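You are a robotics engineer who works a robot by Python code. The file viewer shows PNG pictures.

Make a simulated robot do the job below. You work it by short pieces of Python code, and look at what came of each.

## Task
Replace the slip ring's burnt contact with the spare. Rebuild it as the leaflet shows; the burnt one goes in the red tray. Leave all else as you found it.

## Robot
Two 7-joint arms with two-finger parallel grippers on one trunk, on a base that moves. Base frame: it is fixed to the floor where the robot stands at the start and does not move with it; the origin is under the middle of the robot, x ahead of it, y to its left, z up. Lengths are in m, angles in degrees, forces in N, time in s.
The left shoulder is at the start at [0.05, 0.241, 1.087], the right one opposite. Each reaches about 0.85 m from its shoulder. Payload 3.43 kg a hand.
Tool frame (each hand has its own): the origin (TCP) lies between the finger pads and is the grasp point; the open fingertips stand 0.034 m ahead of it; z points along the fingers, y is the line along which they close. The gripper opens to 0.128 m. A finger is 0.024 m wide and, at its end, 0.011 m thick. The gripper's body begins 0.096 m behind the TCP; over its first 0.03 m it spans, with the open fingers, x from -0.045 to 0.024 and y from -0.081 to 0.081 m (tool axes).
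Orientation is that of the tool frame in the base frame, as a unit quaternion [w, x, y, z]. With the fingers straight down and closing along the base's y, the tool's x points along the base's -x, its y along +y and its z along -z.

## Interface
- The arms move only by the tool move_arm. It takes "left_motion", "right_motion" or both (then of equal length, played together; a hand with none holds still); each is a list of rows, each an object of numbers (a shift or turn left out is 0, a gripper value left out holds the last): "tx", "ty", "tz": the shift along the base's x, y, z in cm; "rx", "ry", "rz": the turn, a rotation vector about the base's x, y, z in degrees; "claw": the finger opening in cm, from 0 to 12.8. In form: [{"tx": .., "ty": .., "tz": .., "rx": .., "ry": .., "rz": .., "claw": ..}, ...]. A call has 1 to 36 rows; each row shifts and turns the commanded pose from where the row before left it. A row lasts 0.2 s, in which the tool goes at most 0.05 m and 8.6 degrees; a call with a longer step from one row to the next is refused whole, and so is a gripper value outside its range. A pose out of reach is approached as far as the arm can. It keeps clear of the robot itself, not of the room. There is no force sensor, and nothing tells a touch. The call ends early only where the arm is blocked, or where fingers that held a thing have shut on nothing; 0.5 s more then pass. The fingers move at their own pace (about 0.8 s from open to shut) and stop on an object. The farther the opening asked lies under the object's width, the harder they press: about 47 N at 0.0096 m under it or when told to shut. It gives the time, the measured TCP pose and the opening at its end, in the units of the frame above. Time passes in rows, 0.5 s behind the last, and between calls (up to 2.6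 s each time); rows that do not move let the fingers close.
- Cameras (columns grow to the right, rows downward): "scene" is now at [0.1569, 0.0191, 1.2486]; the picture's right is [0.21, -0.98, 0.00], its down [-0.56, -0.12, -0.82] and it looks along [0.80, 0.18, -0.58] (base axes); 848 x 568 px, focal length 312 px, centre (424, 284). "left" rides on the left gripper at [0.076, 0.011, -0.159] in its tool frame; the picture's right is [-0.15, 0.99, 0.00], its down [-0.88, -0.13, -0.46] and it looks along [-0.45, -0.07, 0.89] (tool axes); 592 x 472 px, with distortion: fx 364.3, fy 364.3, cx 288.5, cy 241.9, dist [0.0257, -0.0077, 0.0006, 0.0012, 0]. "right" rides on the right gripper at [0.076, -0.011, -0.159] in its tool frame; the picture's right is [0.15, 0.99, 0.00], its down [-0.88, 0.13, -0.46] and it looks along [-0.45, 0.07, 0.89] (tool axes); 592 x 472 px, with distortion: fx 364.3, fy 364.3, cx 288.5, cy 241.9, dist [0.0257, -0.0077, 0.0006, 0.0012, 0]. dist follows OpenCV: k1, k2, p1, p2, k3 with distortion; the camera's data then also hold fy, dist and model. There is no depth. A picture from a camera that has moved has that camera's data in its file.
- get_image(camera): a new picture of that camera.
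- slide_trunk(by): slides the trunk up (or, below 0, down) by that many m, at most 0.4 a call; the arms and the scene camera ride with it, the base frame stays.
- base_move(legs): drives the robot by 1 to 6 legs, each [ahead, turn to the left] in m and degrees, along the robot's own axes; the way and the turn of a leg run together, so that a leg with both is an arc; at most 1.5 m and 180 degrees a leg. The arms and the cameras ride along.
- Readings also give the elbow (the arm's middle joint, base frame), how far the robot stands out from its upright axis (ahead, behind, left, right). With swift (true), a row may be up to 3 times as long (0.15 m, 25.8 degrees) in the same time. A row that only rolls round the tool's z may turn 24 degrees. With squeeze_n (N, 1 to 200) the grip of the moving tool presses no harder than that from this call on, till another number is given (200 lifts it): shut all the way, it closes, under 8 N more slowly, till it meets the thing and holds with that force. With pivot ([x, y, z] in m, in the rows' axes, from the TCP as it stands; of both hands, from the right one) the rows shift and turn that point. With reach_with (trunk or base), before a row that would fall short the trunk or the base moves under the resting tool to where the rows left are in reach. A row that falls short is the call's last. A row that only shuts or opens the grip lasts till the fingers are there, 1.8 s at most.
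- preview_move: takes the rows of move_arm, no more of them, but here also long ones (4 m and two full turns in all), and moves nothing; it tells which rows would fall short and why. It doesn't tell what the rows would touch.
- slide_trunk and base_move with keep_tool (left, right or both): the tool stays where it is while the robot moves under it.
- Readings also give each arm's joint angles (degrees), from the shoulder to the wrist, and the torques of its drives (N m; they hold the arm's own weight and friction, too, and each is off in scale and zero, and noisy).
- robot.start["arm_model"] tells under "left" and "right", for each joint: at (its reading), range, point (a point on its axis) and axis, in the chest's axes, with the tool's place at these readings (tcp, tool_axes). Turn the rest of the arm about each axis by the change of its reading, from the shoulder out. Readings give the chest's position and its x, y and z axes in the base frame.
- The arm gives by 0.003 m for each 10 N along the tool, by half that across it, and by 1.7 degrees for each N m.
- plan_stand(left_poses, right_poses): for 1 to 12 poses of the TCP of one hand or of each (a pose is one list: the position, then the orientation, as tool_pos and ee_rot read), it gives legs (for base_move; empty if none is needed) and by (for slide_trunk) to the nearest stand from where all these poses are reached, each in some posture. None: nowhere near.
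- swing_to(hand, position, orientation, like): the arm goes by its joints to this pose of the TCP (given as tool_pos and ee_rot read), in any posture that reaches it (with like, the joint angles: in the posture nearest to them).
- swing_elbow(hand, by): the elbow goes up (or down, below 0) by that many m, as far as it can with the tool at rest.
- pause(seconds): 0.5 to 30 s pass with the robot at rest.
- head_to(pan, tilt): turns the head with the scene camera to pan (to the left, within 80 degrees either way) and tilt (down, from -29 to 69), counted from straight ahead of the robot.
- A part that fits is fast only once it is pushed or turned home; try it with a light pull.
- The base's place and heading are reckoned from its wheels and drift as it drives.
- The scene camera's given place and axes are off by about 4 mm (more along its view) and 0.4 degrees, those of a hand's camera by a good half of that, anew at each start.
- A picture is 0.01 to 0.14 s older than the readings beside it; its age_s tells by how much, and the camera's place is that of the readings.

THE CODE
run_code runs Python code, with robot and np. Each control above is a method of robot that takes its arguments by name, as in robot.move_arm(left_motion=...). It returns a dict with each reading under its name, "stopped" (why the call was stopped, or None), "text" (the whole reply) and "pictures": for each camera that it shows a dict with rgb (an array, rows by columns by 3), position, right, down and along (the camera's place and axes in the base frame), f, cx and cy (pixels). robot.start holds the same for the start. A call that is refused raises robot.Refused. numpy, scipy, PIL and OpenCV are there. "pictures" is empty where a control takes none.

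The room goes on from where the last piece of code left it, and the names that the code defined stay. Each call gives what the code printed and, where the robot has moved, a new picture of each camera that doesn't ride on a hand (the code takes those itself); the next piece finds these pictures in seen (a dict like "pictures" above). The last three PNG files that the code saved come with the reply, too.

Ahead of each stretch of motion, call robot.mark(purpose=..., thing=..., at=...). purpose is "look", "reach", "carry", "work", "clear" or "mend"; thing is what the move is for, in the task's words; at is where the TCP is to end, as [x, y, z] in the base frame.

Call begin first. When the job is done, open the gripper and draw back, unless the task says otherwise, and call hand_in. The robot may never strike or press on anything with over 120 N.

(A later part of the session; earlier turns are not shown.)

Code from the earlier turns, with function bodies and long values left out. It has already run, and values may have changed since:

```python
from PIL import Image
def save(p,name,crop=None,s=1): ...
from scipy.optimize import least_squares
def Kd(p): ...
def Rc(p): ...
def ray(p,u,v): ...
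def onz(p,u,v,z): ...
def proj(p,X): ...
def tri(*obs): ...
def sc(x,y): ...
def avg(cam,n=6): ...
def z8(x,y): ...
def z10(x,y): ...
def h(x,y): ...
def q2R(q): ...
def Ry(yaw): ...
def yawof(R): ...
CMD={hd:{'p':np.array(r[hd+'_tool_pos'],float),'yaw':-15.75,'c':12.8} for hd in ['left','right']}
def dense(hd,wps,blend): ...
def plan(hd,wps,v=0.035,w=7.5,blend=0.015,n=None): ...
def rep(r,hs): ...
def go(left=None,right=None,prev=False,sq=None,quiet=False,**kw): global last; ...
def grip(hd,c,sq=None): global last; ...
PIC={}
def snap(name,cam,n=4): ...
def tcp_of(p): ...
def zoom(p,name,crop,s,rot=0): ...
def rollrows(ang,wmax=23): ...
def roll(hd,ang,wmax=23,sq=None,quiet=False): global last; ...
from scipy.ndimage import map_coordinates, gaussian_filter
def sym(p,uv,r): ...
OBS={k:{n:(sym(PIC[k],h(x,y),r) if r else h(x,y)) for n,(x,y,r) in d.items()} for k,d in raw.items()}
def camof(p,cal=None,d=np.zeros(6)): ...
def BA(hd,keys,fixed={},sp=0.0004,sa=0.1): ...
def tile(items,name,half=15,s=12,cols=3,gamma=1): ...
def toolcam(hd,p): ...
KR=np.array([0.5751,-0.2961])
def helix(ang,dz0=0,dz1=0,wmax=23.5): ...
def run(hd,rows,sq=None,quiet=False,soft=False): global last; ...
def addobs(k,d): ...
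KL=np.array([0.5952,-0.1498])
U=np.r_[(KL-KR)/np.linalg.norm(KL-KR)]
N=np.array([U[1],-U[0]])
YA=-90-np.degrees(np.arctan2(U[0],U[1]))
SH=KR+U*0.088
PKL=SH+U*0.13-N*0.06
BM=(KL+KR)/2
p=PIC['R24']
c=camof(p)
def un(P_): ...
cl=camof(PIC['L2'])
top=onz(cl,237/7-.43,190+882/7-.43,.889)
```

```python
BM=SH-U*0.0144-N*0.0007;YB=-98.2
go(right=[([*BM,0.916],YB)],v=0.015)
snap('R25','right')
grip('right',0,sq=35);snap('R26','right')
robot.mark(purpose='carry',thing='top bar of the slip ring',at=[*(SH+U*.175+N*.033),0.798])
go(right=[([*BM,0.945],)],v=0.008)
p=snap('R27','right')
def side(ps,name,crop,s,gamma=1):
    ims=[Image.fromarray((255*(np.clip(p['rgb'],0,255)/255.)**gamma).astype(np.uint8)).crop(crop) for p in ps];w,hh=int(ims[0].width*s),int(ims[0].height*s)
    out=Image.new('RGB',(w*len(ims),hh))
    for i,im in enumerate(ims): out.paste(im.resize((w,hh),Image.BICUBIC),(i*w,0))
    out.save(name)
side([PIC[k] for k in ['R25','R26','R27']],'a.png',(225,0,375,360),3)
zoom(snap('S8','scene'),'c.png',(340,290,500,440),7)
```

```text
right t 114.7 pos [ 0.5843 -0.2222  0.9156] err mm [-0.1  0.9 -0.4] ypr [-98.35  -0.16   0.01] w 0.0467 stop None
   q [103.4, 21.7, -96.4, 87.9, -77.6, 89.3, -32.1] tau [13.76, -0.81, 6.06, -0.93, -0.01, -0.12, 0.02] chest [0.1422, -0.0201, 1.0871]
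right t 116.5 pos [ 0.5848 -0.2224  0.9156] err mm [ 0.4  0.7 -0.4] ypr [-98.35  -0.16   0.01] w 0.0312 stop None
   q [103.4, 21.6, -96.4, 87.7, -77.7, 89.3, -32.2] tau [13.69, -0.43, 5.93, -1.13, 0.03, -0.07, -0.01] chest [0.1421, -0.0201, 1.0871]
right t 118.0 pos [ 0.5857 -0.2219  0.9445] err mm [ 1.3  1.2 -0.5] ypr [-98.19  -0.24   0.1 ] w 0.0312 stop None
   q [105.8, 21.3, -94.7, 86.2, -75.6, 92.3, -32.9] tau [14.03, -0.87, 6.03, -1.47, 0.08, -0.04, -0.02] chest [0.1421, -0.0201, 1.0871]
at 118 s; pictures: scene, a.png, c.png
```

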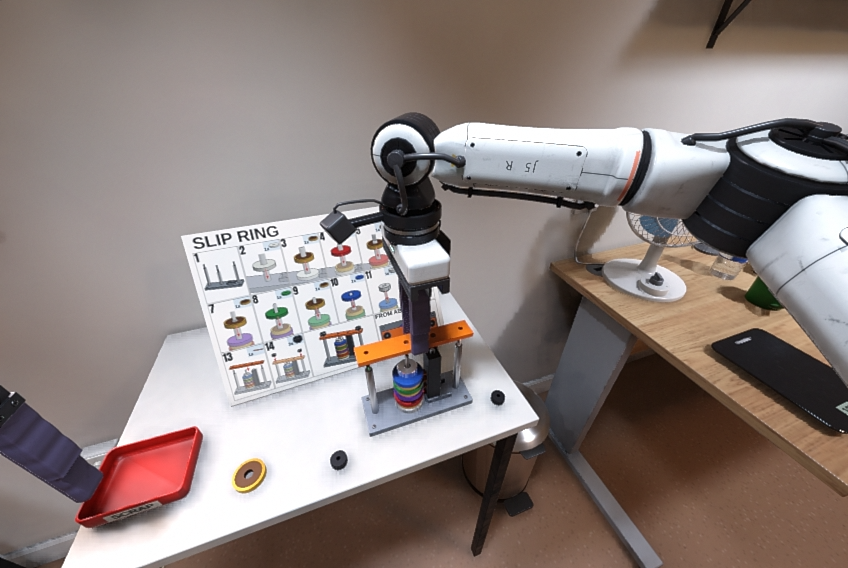

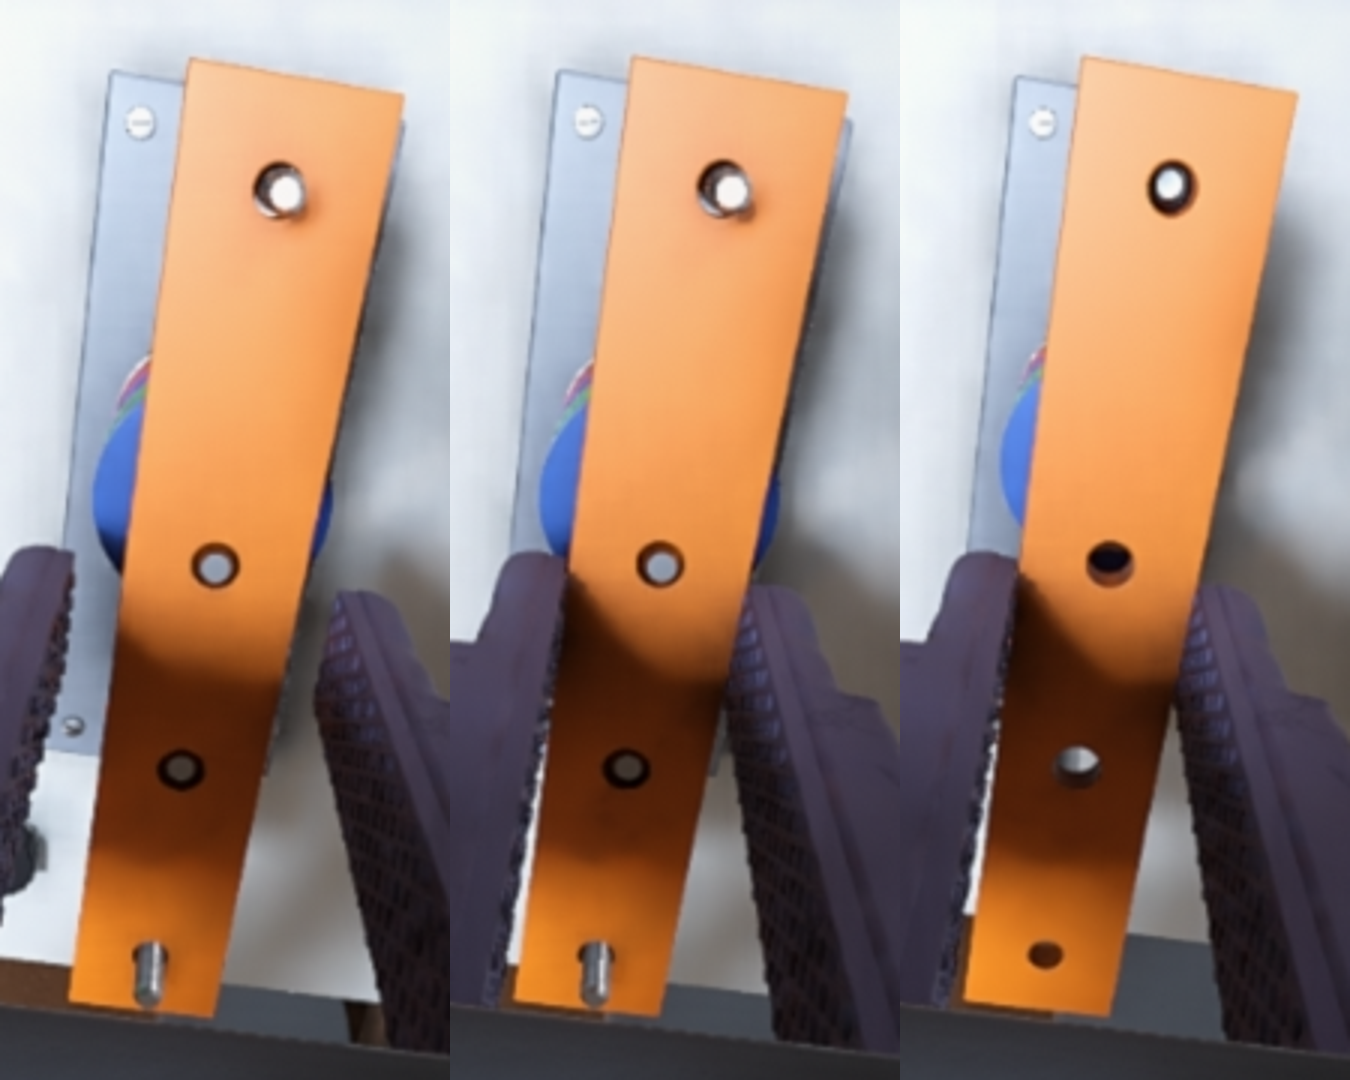

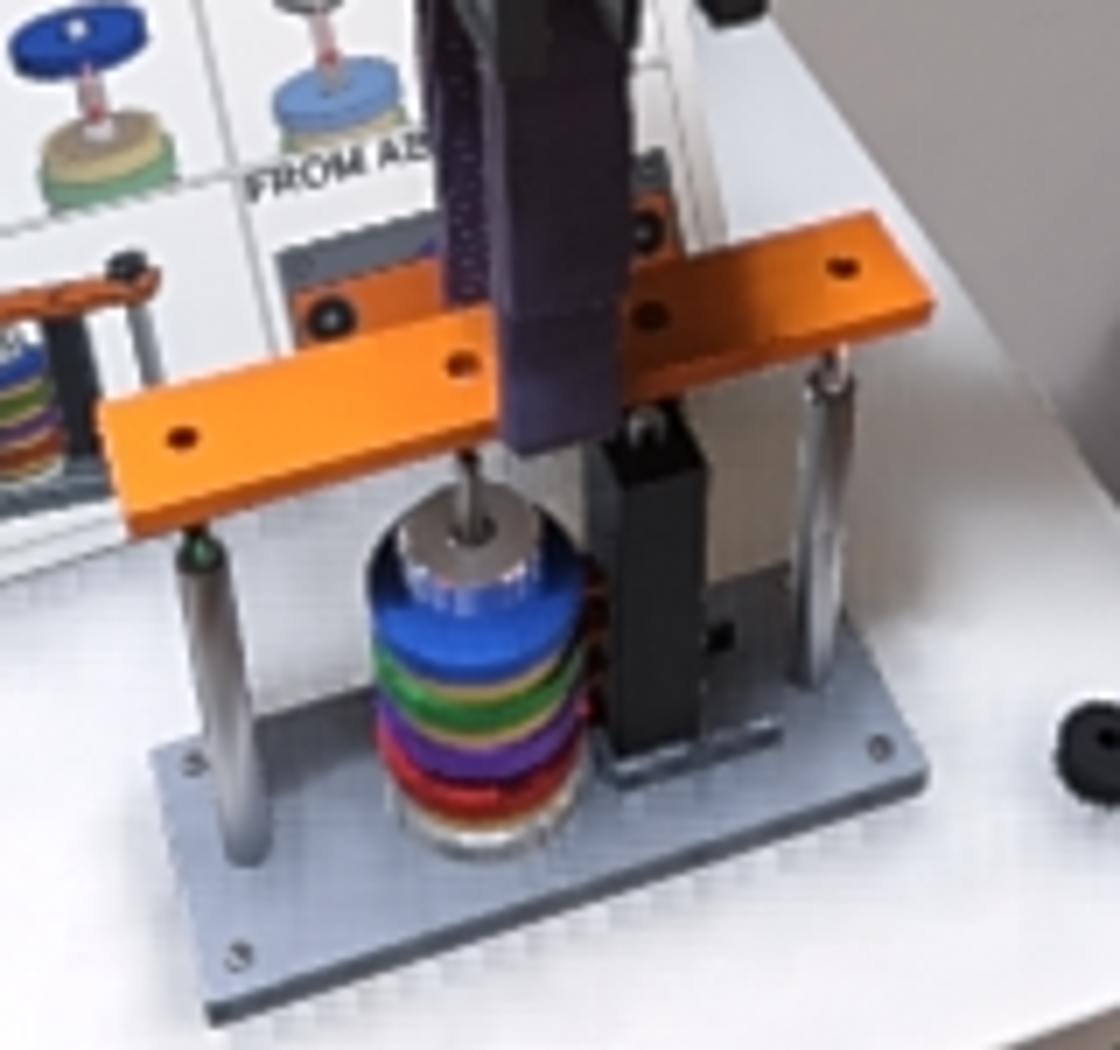

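```python
PB=SH+U*.18+N*.035
go(right=[([*(BM+U*.02),0.957],),([*PB,0.957],),([*PB,0.81],)],v=0.035,blend=0.015)
snap('R28','right')
go(right=[([*PB,0.7975],)],v=0.006)
snap('R29','right')
side([PIC[k] for k in ['R27','R28','R29']],'a.png',(225,0,375,360),3)
zoom(snap('S9','scene'),'c.png',(340,310,500,440),7)
```

```text
right t 121.0 pos [ 0.6472 -0.0341  0.8118] err mm [0.9 1.3 1.8] ypr [-98.28   0.07  -0.09] w 0.0312 stop None
   q [91.0, -16.5, -101.9, 48.1, -81.1, 81.6, -33.6] tau [14.71, -0.05, 4.63, -0.74, 0.09, -0.03, -0.02] chest [0.1422, -0.0201, 1.0875]
right t 122.1 pos [ 0.6476 -0.0329  0.7988] err mm [1.3 2.5 1.3] ypr [-98.28   0.     0.  ] w 0.0312 stop None
   q [89.7, -16.6, -102.7, 47.9, -81.7, 80.5, -33.6] tau [14.36, -0.17, 4.28, -0.53, 0.06, -0.21, 0.05] chest [0.1421, -0.0201, 1.0875]
at 122 s; pictures: scene, a.png, c.png
```

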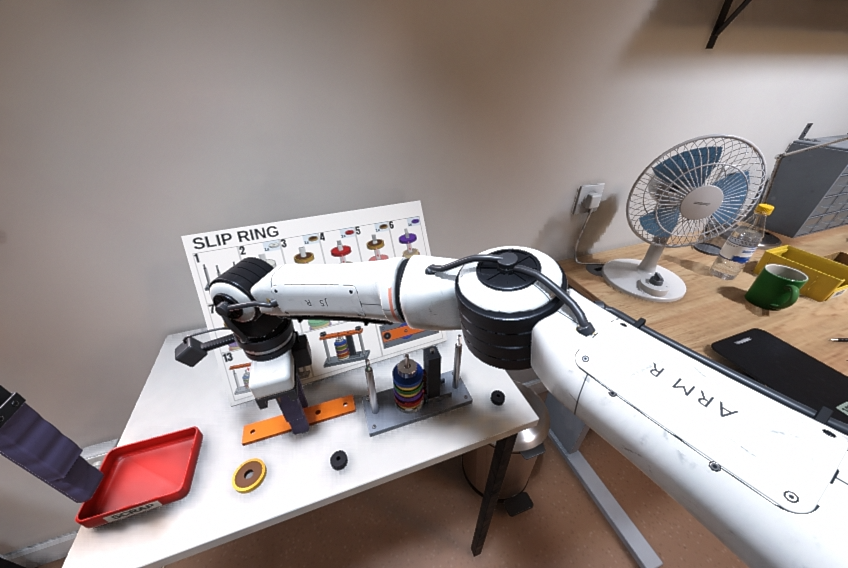

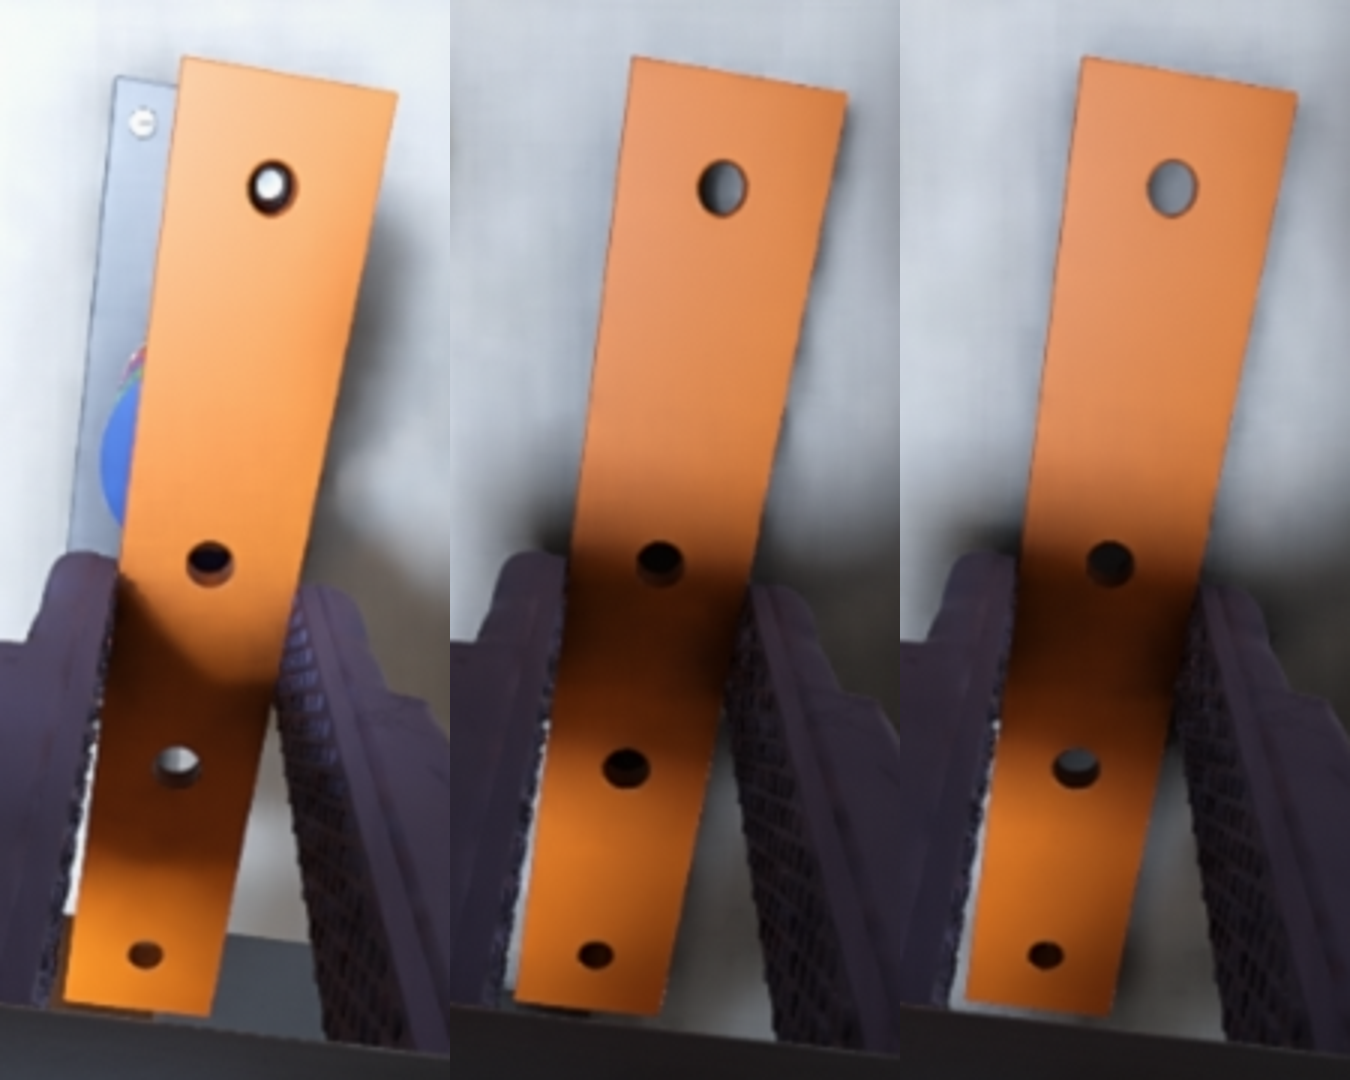

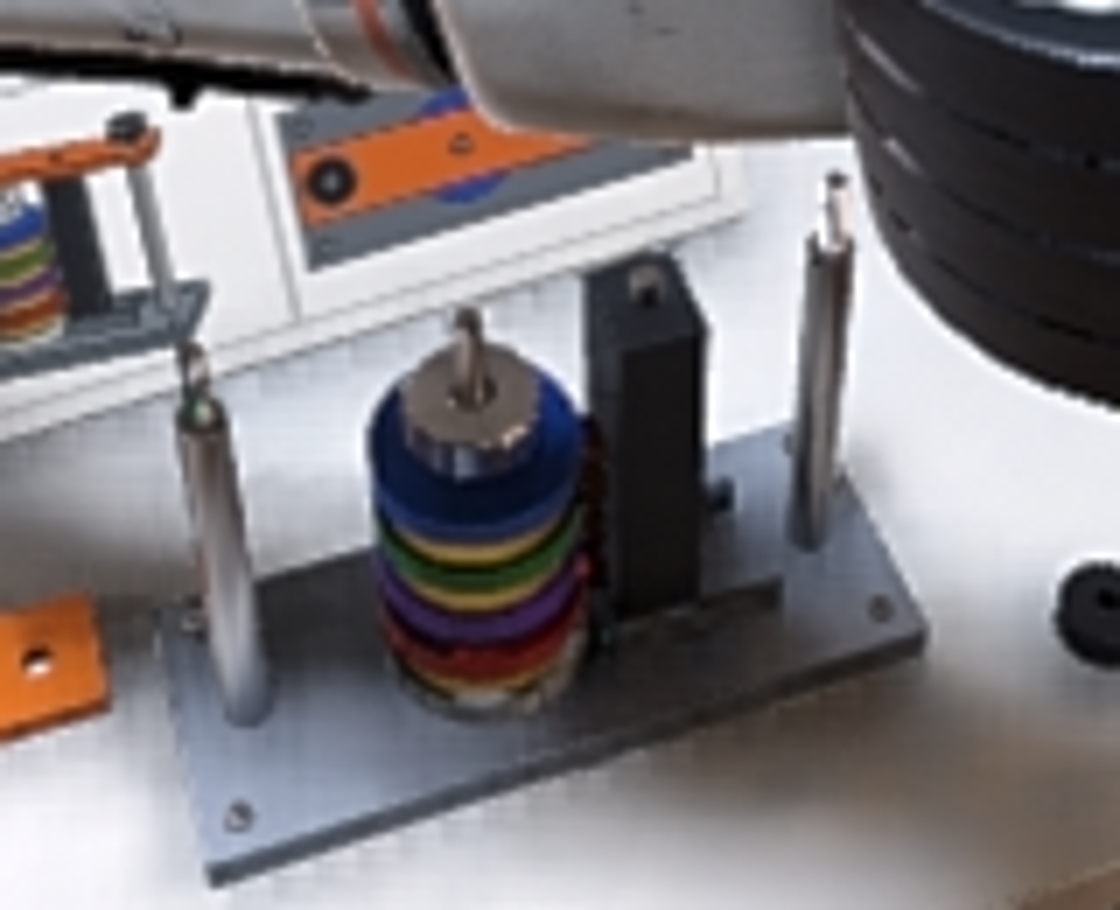

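```python
robot.mark(purpose='clear',thing='top bar of the slip ring',at=[*PB,0.90])
run('right',[{'tz':-0.05},{'claw':4.6}]);snap('R30','right')
BK=SH-U*0.042-N*0.0008
robot.mark(purpose='reach',thing='brush block of the slip ring',at=[*BK,0.845])
go(right=[([*PB,0.96],),([*BK,0.96],YA,4.8),([*BK,0.935],)],v=0.04,blend=0.02)
p=snap('R31','right');save(p,'b.png',s=2);zoom(p,'c.png',(230,60,370,290),5)
side([PIC[k] for k in ['R29','R30']],'a.png',(225,0,375,360),3)
```

```text
right t 122.9 pos [ 0.6476 -0.033   0.7983] err mm [1.3 2.4 1.3] ypr [-98.28   0.     0.  ] w 0.0461 stop None
   q [89.6, -16.7, -102.7, 47.9, -81.8, 80.5, -33.6] tau [14.47, -0.3, 4.45, -0.55, 0.09, -0.07, -0.05] chest [0.1421, -0.0201, 1.0875]
right t 126.0 pos [ 0.5812 -0.2489  0.9354] err mm [0.6 1.5 0.4] ypr [-97.7    0.08  -0.09] w 0.0461 stop None
   q [105.0, 25.9, -95.4, 88.8, -76.5, 91.4, -35.6] tau [13.18, -0.13, 6.11, -0.99, -0.06, -0.16, -0.05] chest [0.1422, -0.0201, 1.087]
at 126 s; pictures: scene, b.png, c.png, a.png
```

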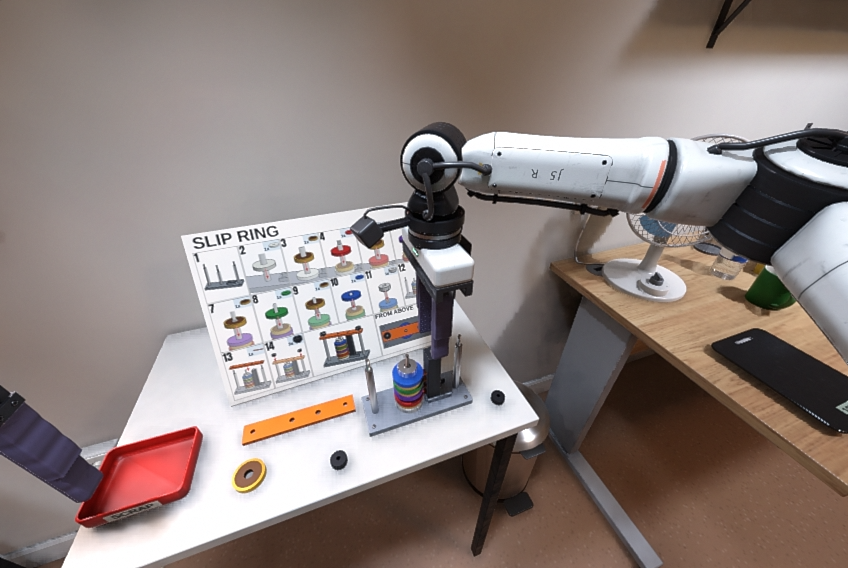

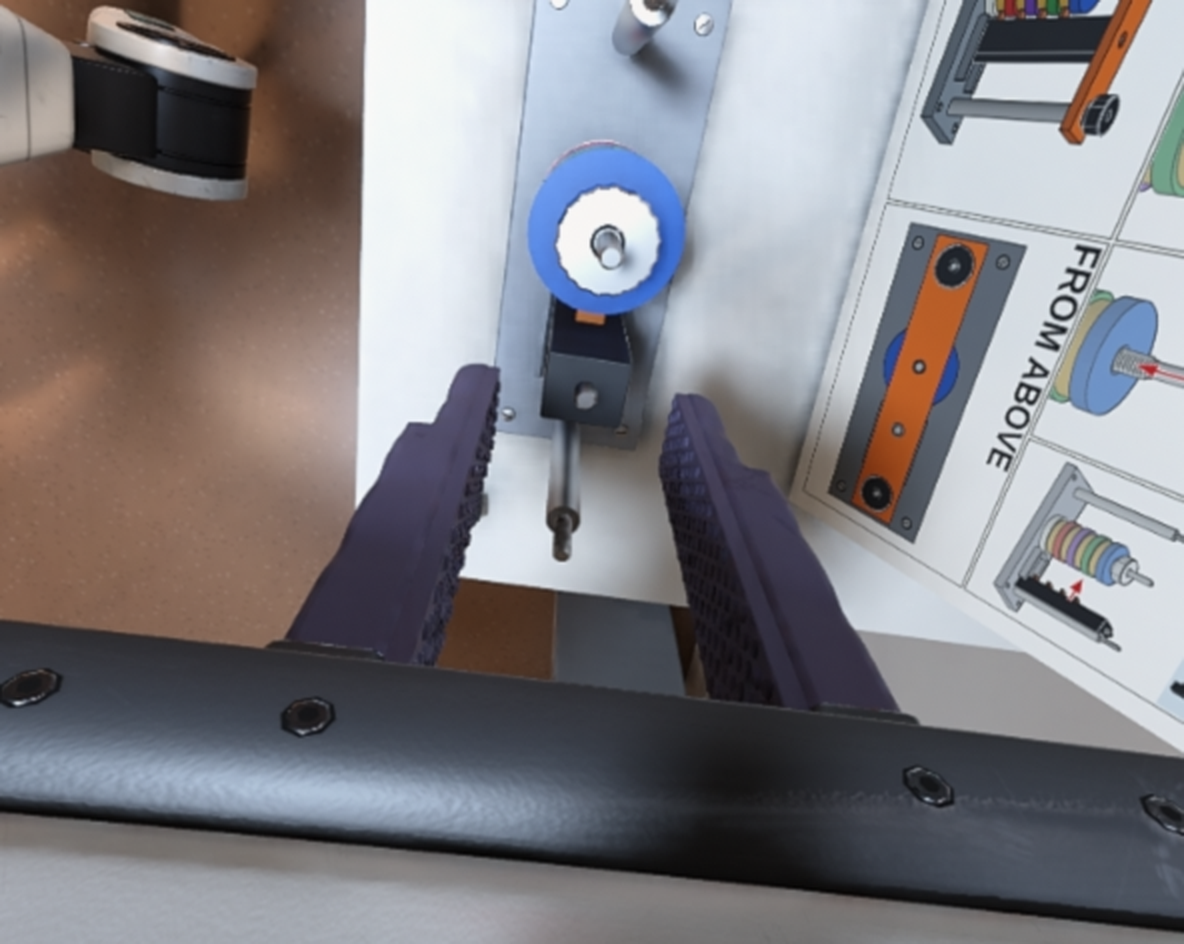

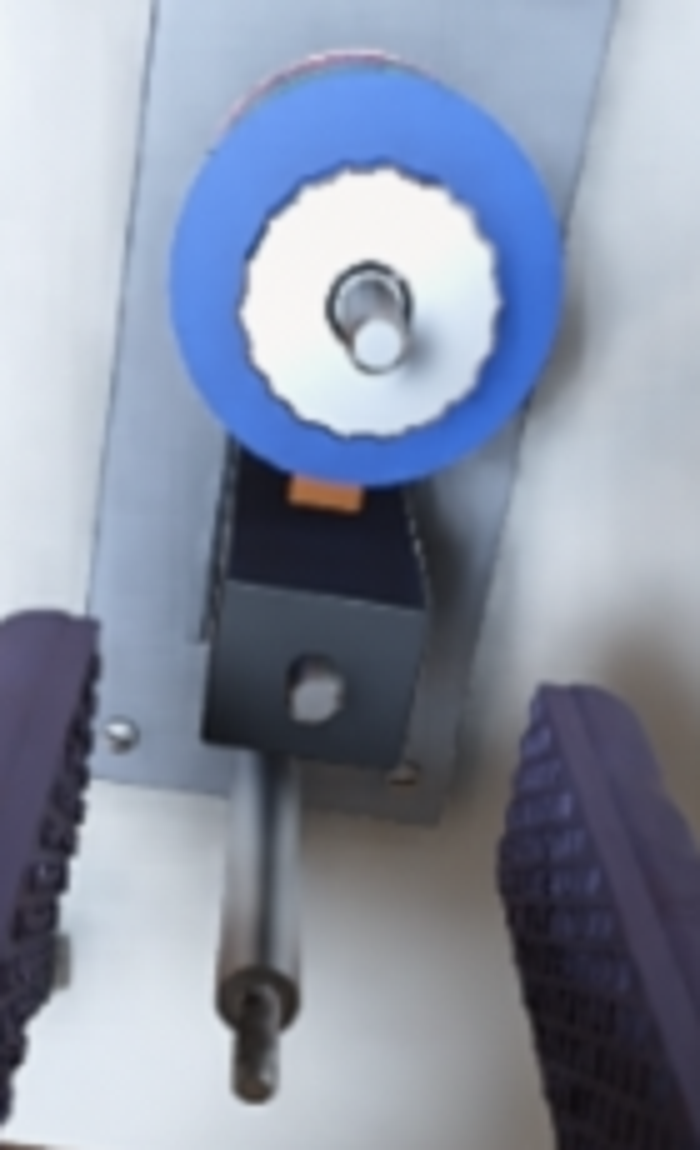

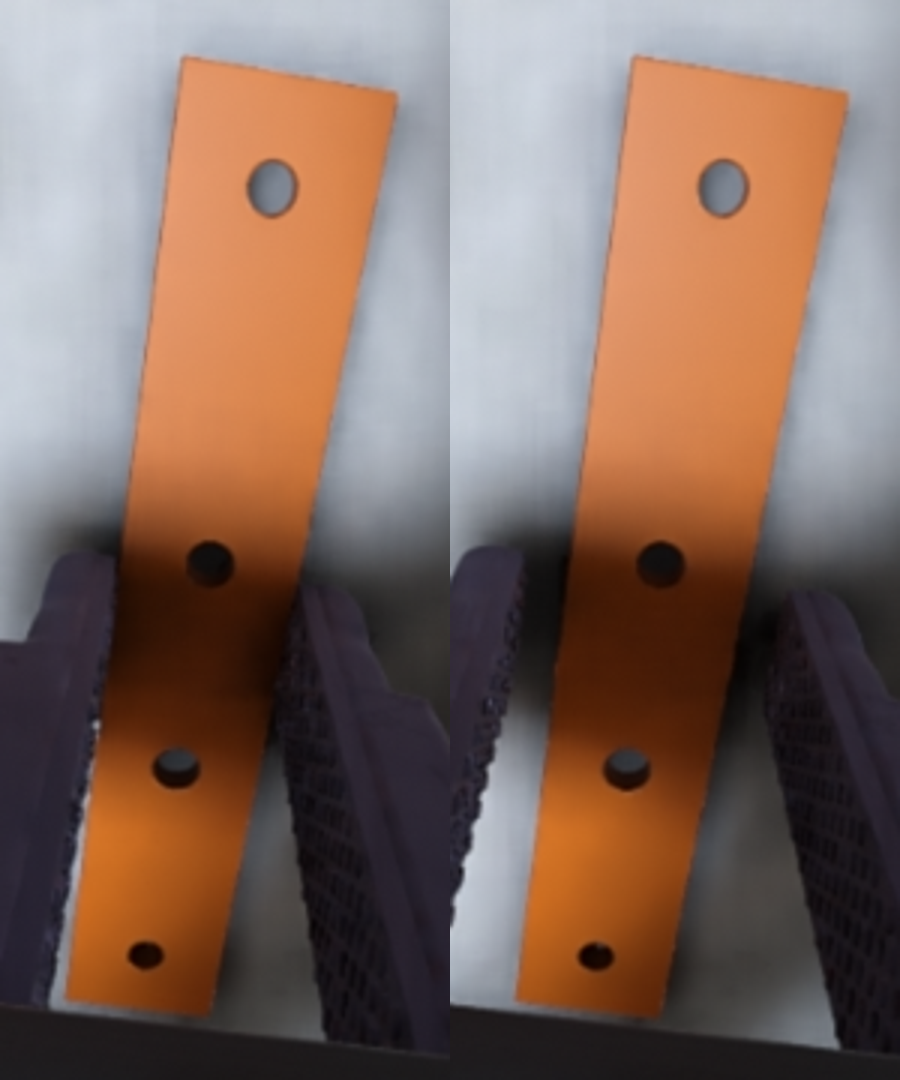

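```python
def z5(x,y): return (230+x/5-.4,60+y/5-.4)
c=camof(PIC['R31'])
for uv in [(228,578),(425,610),(201,742),(402,770)]: print('block',un(onz(c,*z5(*uv),.881)))
print('pin',un(onz(c,*z5(316,697),.888)),'shaft',un(onz(c,*z5(378,344),.889)))
for z in [.86,.864]: print('collar',un(onz(c,*z5(240,300),z)),un(onz(c,*z5(503,303),z)),un(onz(c,*z5(369,305),z)))
for z in [.845]: print('blue',un(onz(c,*z5(169,275),z)),un(onz(c,*z5(565,285),z)),un(onz(c,*z5(365,68),z)),un(onz(c,*z5(365,487),z)))
addobs('R31',{'sFR':(508,413.5,0),'sBL':(703,24,0),'l1':(918,242,3),'l2':(1003,262,3),'l3':(842,485,3),'l4':(906,523,3),'lKL':(955,265,3),'lKR':(877,493,3),'lh1':(919,366,3),'lh2':(898,429,3),'leafBR':(790,498,0)})
OBS['R31']['sh']=z5(378,344);OBS['R31']['pin']=z5(316,697)
addobs('R17',{'kL':(581,401,3.5),'sh':(593,177,5),'sBL':(522,315,0),'l1':(272,162,3),'l2':(189,166,3),'lKL':(229,149,3),'lh1':(204,22,3)})
X,D=BA('right',['R2','R3','R4','R5','R6','R12_2','R16','R17','R24','R31'],sp=.0006,sa=.12)
for n in ['kL','kR','sh','pin','sFL','sBL','sFR','sBR']: print(n,un(X[n]))
```

```text
block [-31.1 -11.6]
block [-31.6  12.5]
block [-52.5 -12.2]
block [-52.6  13.3]
pin [-42.    0.7] shaft [-0.5  1.1]
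collar [ -2.5 -14.6] [ 1.8 17.5] [-0.8  1.2]
collar [ -1.9 -14.5] [ 2.3 16.9] [-0.2  1. ]
blue [ -3.1 -24.2] [ 3.1 26.9] [24.5 -3. ] [-26.6   5.5]
cal mm [-1.6904 -0.6433  0.0324] deg [ 0.0929  0.0832 -0.2216] sd [0.4047 0.3648 1.9998] [0.0518 0.0674 0.1269] rms px 0.14742141217793173
R2 [ 0.09 -0.23 -0.08] [-0.05 -0.03  0.05]
R3 [0.65 0.08 0.4 ] [-0.03 -0.02  0.01]
R4 [-1.34 -0.1   0.05] [ 0.04  0.07 -0.08]
R5 [-0.09 -0.04 -0.46] [-0.03 -0.03  0.01]
R6 [-0.15  0.2   0.18] [-0.03  0.05  0.01]
R12_2 [-0.43  0.15  0.1 ] [0.19 0.07 0.1 ]
R16 [ 0.4  -0.2  -0.58] [ 0.08 -0.03 -0.05]
R17 [ 0.52 -0.15  0.52] [-0.05 -0.1  -0.17]
R24 [ 0.86  0.19 -0.36] [-0.15 -0.    0.07]
R31 [-0.83  0.09  0.21] [0.04 0.   0.09]
bBR [ 0.5885 -0.3131  0.8898] [0.4 0.4 2.2]
kL [ 0.5957 -0.1498  0.9041] [0.4 0.4 2.1]
kR [ 0.5746 -0.2961  0.904 ] [0.3 0.3 2.1]
leafBR [ 0.687  -0.3463  0.769 ] [0.5 0.4 2.3]
pin [ 0.5813 -0.2507  0.8887] [0.3 0.2 2.1]
sBL [ 0.6234 -0.1454  0.774 ] [0.4 0.4 2.4]
sBR [ 0.6001 -0.3081  0.7775] [0.4 0.4 2.3]
sFL [ 0.5703 -0.1377  0.7751] [0.4 0.4 2.3]
sFR [ 0.547  -0.3     0.7752] [0.3 0.3 2.2]
sh [ 0.5872 -0.2092  0.8904] [0.3 0.3 2.1]
tFR [ 0.461  -0.3921  0.759 ] [0.5 0.5 2.3]
kL [59.8  0.5]
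kR [-88.   -0.5]
sh [-0.3  0.2]
pin [-42.1  -0.1]
sFL [ 68.3 -26.4]
sBL [67.9 27.4]
sFR [-95.7 -27.3]
sBR [-96.4  26.4]
at 126 s; pictures: none, as the robot has not moved
```

```python
BK=SH-U*0.0415+N*0.0003
go(right=[([*BK,0.845],None,3.8)],v=0.025)
snap('R32','right')
grip('right',0,sq=20);snap('R33','right')
BK2=BK-U*0.021
robot.mark(purpose='work',thing='brush block of the slip ring',at=[*BK2,0.845])
go(right=[([*BK2,0.8452],)],v=0.005)
snap('R34','right')
side([PIC[k] for k in ['R32','R33','R34']],'a.png',(200,40,380,360),2.6,.7)
zoom(snap('S10','scene'),'c.png',(340,310,500,440),7)
```

```text
right t 127.6 pos [ 0.5811 -0.2491  0.8458] err mm [-0.6  1.   0.8] ypr [-97.7   -0.16   0.01] w 0.0384 stop None
   q [97.6, 25.7, -101.2, 90.5, -83.1, 82.3, -34.4] tau [13.61, -0.15, 6.0, -0.48, -0.01, -0.14, -0.02] chest [0.1421, -0.0201, 1.0868]
right t 128.8 pos [ 0.5811 -0.2491  0.8457] err mm [-0.6  1.   0.7] ypr [-97.7   -0.16   0.01] w 0.0255 stop None
   q [97.6, 25.7, -101.2, 90.5, -83.2, 82.2, -34.4] tau [13.83, -0.44, 6.11, -0.53, 0.02, -0.1, 0.0] chest [0.1421, -0.0201, 1.0868]
right t 130.3 pos [ 0.579  -0.2689  0.8462] err mm [0.1 2.  1. ] ypr [-97.7   -0.09  -0.08] w 0.0255 stop None
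   q [97.6, 28.8, -101.2, 91.4, -83.4, 82.4, -36.5] tau [14.22, -0.77, 5.85, -0.68, -0.13, -0.06, 0.02] chest [0.1421, -0.0201, 1.0868]
at 130 s; pictures: scene, a.png, c.png
```

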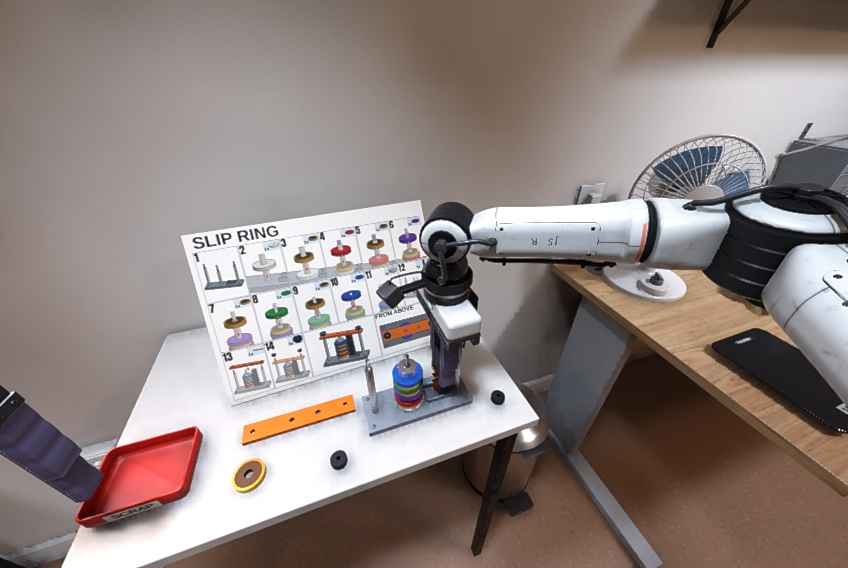

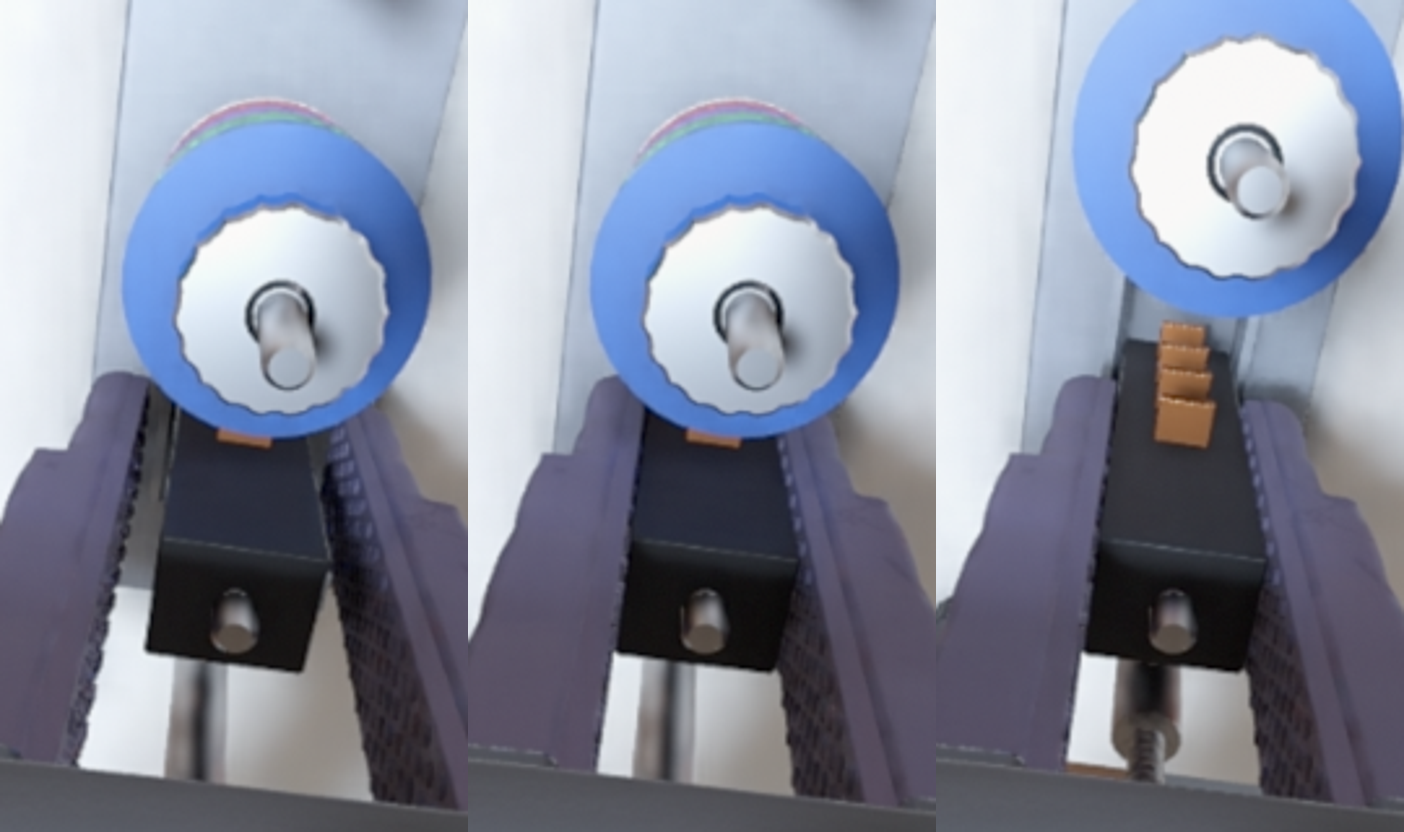

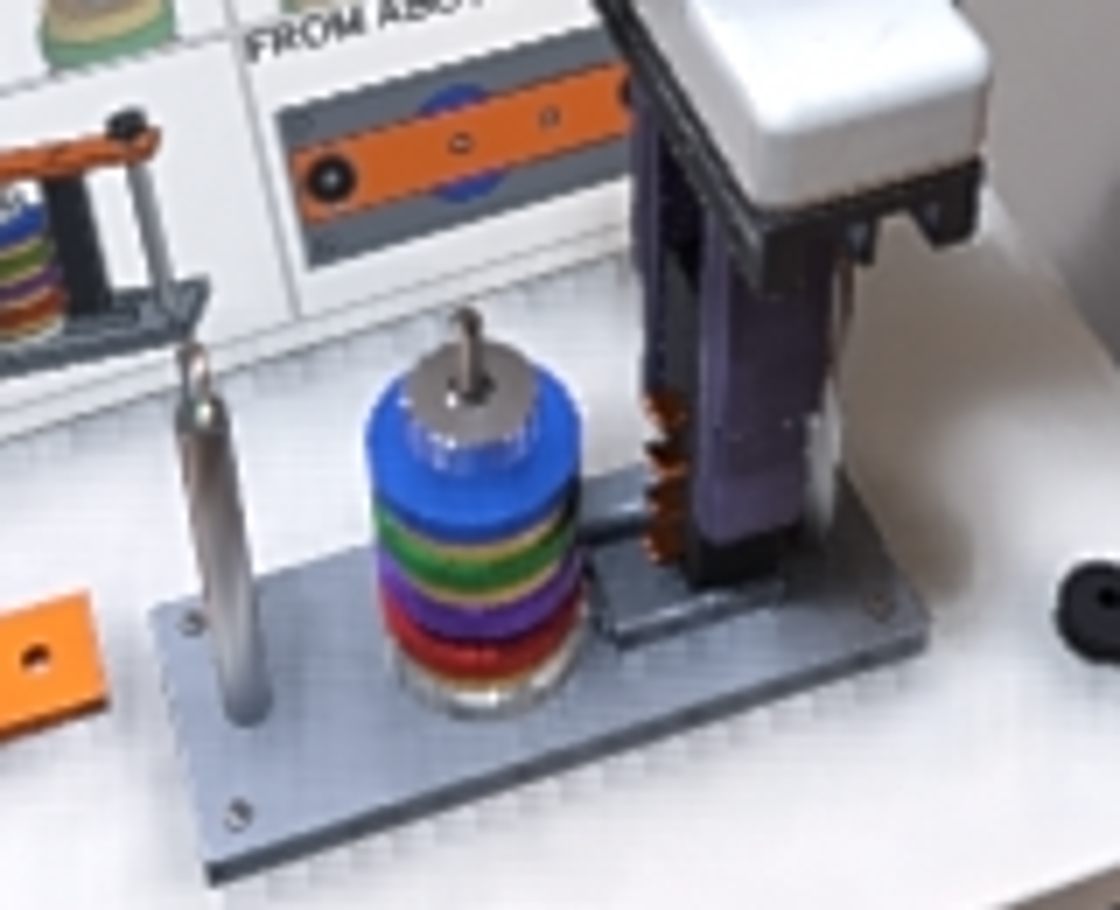

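```python
def edges(c,C,r,span=0.0025,angs=None,feat=None):
    img=c['rgb'].astype(float);out=[]
    angs=np.arange(0,360,5) if angs is None else angs
    rr=np.linspace(r-span,r+span,41)
    for a in np.radians(angs):
        Pw=np.array(C)+np.outer(rr,[np.cos(a),np.sin(a),0]);uv=proj(c,Pw)
        if uv.min()<2 or uv[:,0].max()>img.shape[1]-3 or uv[:,1].max()>img.shape[0]-3: continue
        pr=np.stack([map_coordinates(img[...,j],[uv[:,1],uv[:,0]],order=1) for j in range(3)],1)
        if feat is not None: g=np.maximum(-np.gradient(gaussian_filter(pr@np.array(feat,float),2)),0)
        else: g=np.linalg.norm(np.gradient(gaussian_filter(pr,(2,0)),axis=0),axis=1)
        i=np.argmax(g)
        if 2<i<38: w=np.maximum(g-.6*g[i],0)*(abs(np.arange(41)-i)<7);out.append((w@uv)/w.sum())
    return np.array(out)
def fitc(cs,es,C,r,fixz=False,fixr=False):
    rays=[[ray(c,*uv) for uv in e] for c,e in zip(cs,es)]
    O=np.array([o for rs in rays for o,w in rs]);W=np.array([w for rs in rays for o,w in rs])
    def f(x):
        z=C[2] if fixz else x[2];rr=r if fixr else x[3]
        Pw=O+W*((z-O[:,2])/W[:,2])[:,None];return (np.linalg.norm(Pw[:,:2]-x[:2],axis=1)-rr)*1e3
    o=least_squares(f,np.r_[C,r],loss='cauchy',f_scale=.3,x_scale=1e-3);return o.x,float(np.median(abs(o.fun))),len(O)
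cs=[camof(PIC['R31'],d=D['R31']),camof(PIC['R32'],d=D['R31']*.6),camof(PIC['R34'],d=D['R31']*.6)]
for nm,z,r in [('blue',.845,.0255),('collar',.862,.0158)]:
    x=np.r_[SH,z,r]
    for it in range(3):
        es=[edges(c,x[:3],x[3]) for c in cs];x,m,n=fitc(cs,es,x[:3],x[3])
    print(nm,un(x),x[2:],m,n)
c=cs[2]
for x,y in [(1183,324),(1184,346),(1186,370),(1187,400)]:
    o,w=ray(c,200+(x-936)/2.6-.3,40+y/2.6-.3);t=((SH-U*0.0435)-o[:2])@U/(w[:2]@U);print('brush tip z',(o+w*t)[2])
```

```text
blue [-0.8  0.1] [0.8514 0.0249] 0.1482700971431987 211
collar [-0.6  0.4] [0.8668 0.015 ] 0.2545251918996934 216
brush tip z 0.7912347765449375
brush tip z 0.8088305104858511
brush tip z 0.825245165344317
brush tip z 0.8427982858761024
at 130 s; pictures: none, as the robot has not moved
```

```python
robot.mark(purpose='clear',thing='brush block of the slip ring',at=[*BK2,0.945])
grip('right',4.2);snap('R35','right')
SH1=SH-U*0.0004+N*0.0003
robot.mark(purpose='reach',thing='collar nut of the slip ring',at=[*SH1,0.8875])
go(right=[([*BK2,0.925],YA),([*BK2,0.95],YA-10),([*SH1,0.95],YA-60)],v=0.025,w=8.2,blend=0.012)
run('right',helix(-290-CMD['right']['yaw'],-0.01,-0.015))
p=snap('R36','right');save(p,'a.png',s=2)
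c=camof(p);x=np.r_[SH,.8668,.015]
for it in range(2): x,m,n=fitc([c],[edges(c,x[:3],x[3])],x[:3],x[3],fixz=True)
print(un(x),x,m,n)
```

```text
right t 131.1 pos [ 0.579  -0.2689  0.8462] err mm [0.1 2.  1. ] ypr [-97.7   -0.09  -0.08] w 0.0417 stop None
   q [97.7, 28.8, -101.3, 91.4, -83.4, 82.4, -36.5] tau [13.72, -0.46, 6.11, -0.61, 0.02, -0.09, 0.0] chest [0.1421, -0.0201, 1.0868]
right t 133.9 pos [ 0.5881 -0.2079  0.9508] err mm [0.8 1.5 0.8] ypr [-157.85   -0.13    0.09] w 0.0417 stop None
   q [109.6, 18.6, -99.1, 84.5, -71.2, 89.4, 26.4] tau [13.91, 0.35, 5.87, -1.4, -0.07, -0.15, -0.05] chest [0.1421, -0.0201, 1.0874]
right t 135.9 pos [ 0.5886 -0.2088  0.9275] err mm [1.3 0.6 2.5] ypr [69.64  0.16 -0.03] w 0.0417 stop None
   q [117.4, 15.9, -114.5, 86.0, -62.0, 77.3, 155.7] tau [13.07, 0.12, 5.24, -2.63, -0.05, -0.01, -0.06] chest [0.1421, -0.0197, 1.0872]
[-1.2 -0.5] [ 0.5865 -0.21    0.8667  0.0155] 0.22838167636806023 71
at 136 s; pictures: scene, a.png
```

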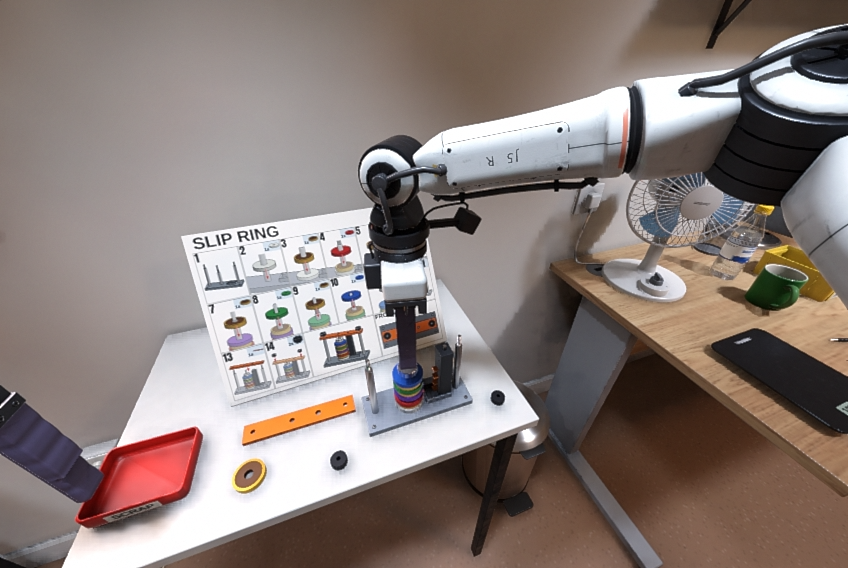

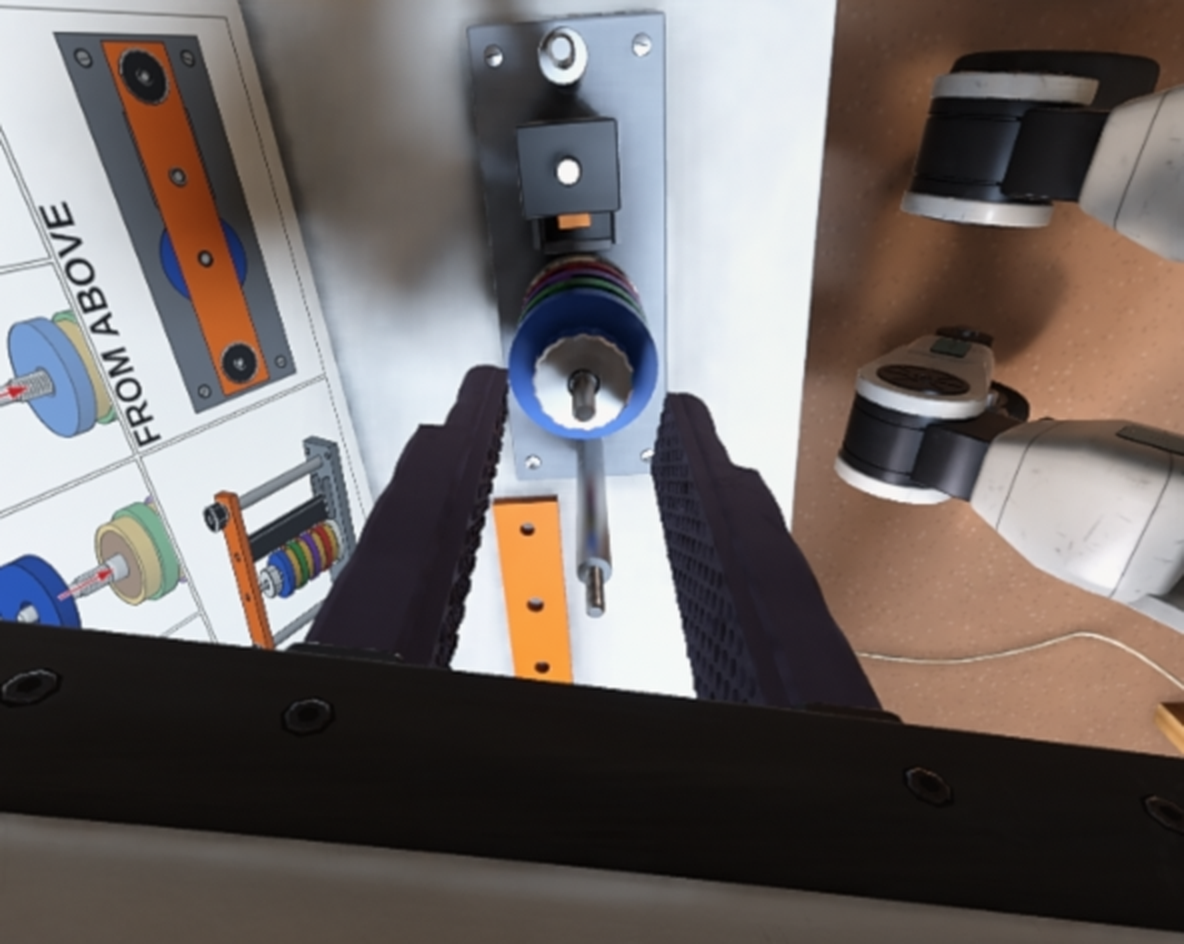

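```python
SH1=SH-U*0.0007+N*0.0001
go(right=[([*SH1,0.8878],None,3.9)],v=0.02)
snap('R37','right')
grip('right',0,sq=30);snap('R38','right')
robot.mark(purpose='work',thing='collar nut of the slip ring',at=[*SH1,0.895])
r=run('right',helix(315,0.0005,0.0006));snap('R39_0','right')
tile([(PIC[k],(290,215)) for k in ['R37','R38','R39_0']],'a.png',half=55,s=4,gamma=.7)
zoom(snap('S10','scene'),'c.png',(340,310,500,440),7)
```

```text
right t 137.2 pos [ 0.5882 -0.2074  0.8892] err mm [1.1 2.2 1.4] ypr [69.89  0.16 -0.03] w 0.0389 stop None
   q [114.1, 15.5, -116.4, 87.3, -64.8, 73.4, 156.9] tau [13.9, 0.72, 4.98, -1.97, -0.1, -0.13, 0.03] chest [0.142, -0.0197, 1.0872]
right t 137.9 pos [ 0.588  -0.2075  0.8892] err mm [0.9 2.1 1.4] ypr [69.89  0.25  0.04] w 0.0304 stop None
   q [114.1, 15.5, -116.4, 87.3, -64.8, 73.4, 156.9] tau [13.59, 0.14, 5.17, -2.42, -0.11, -0.07, -0.01] chest [0.142, -0.0197, 1.0872]
right t 141.5 pos [ 0.5885 -0.2082  0.8906] err mm [1.4 1.4 1.7] ypr [25.18 -0.45 -0.1 ] w 0.0303 stop None
   q [98.0, 20.3, -93.6, 87.9, -82.7, 89.0, -153.6] tau [13.01, -0.1, 5.96, 0.19, 0.4, 0.45, -0.07] chest [0.1409, -0.0206, 1.0868]
at 141 s; pictures: scene, a.png, c.png
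```

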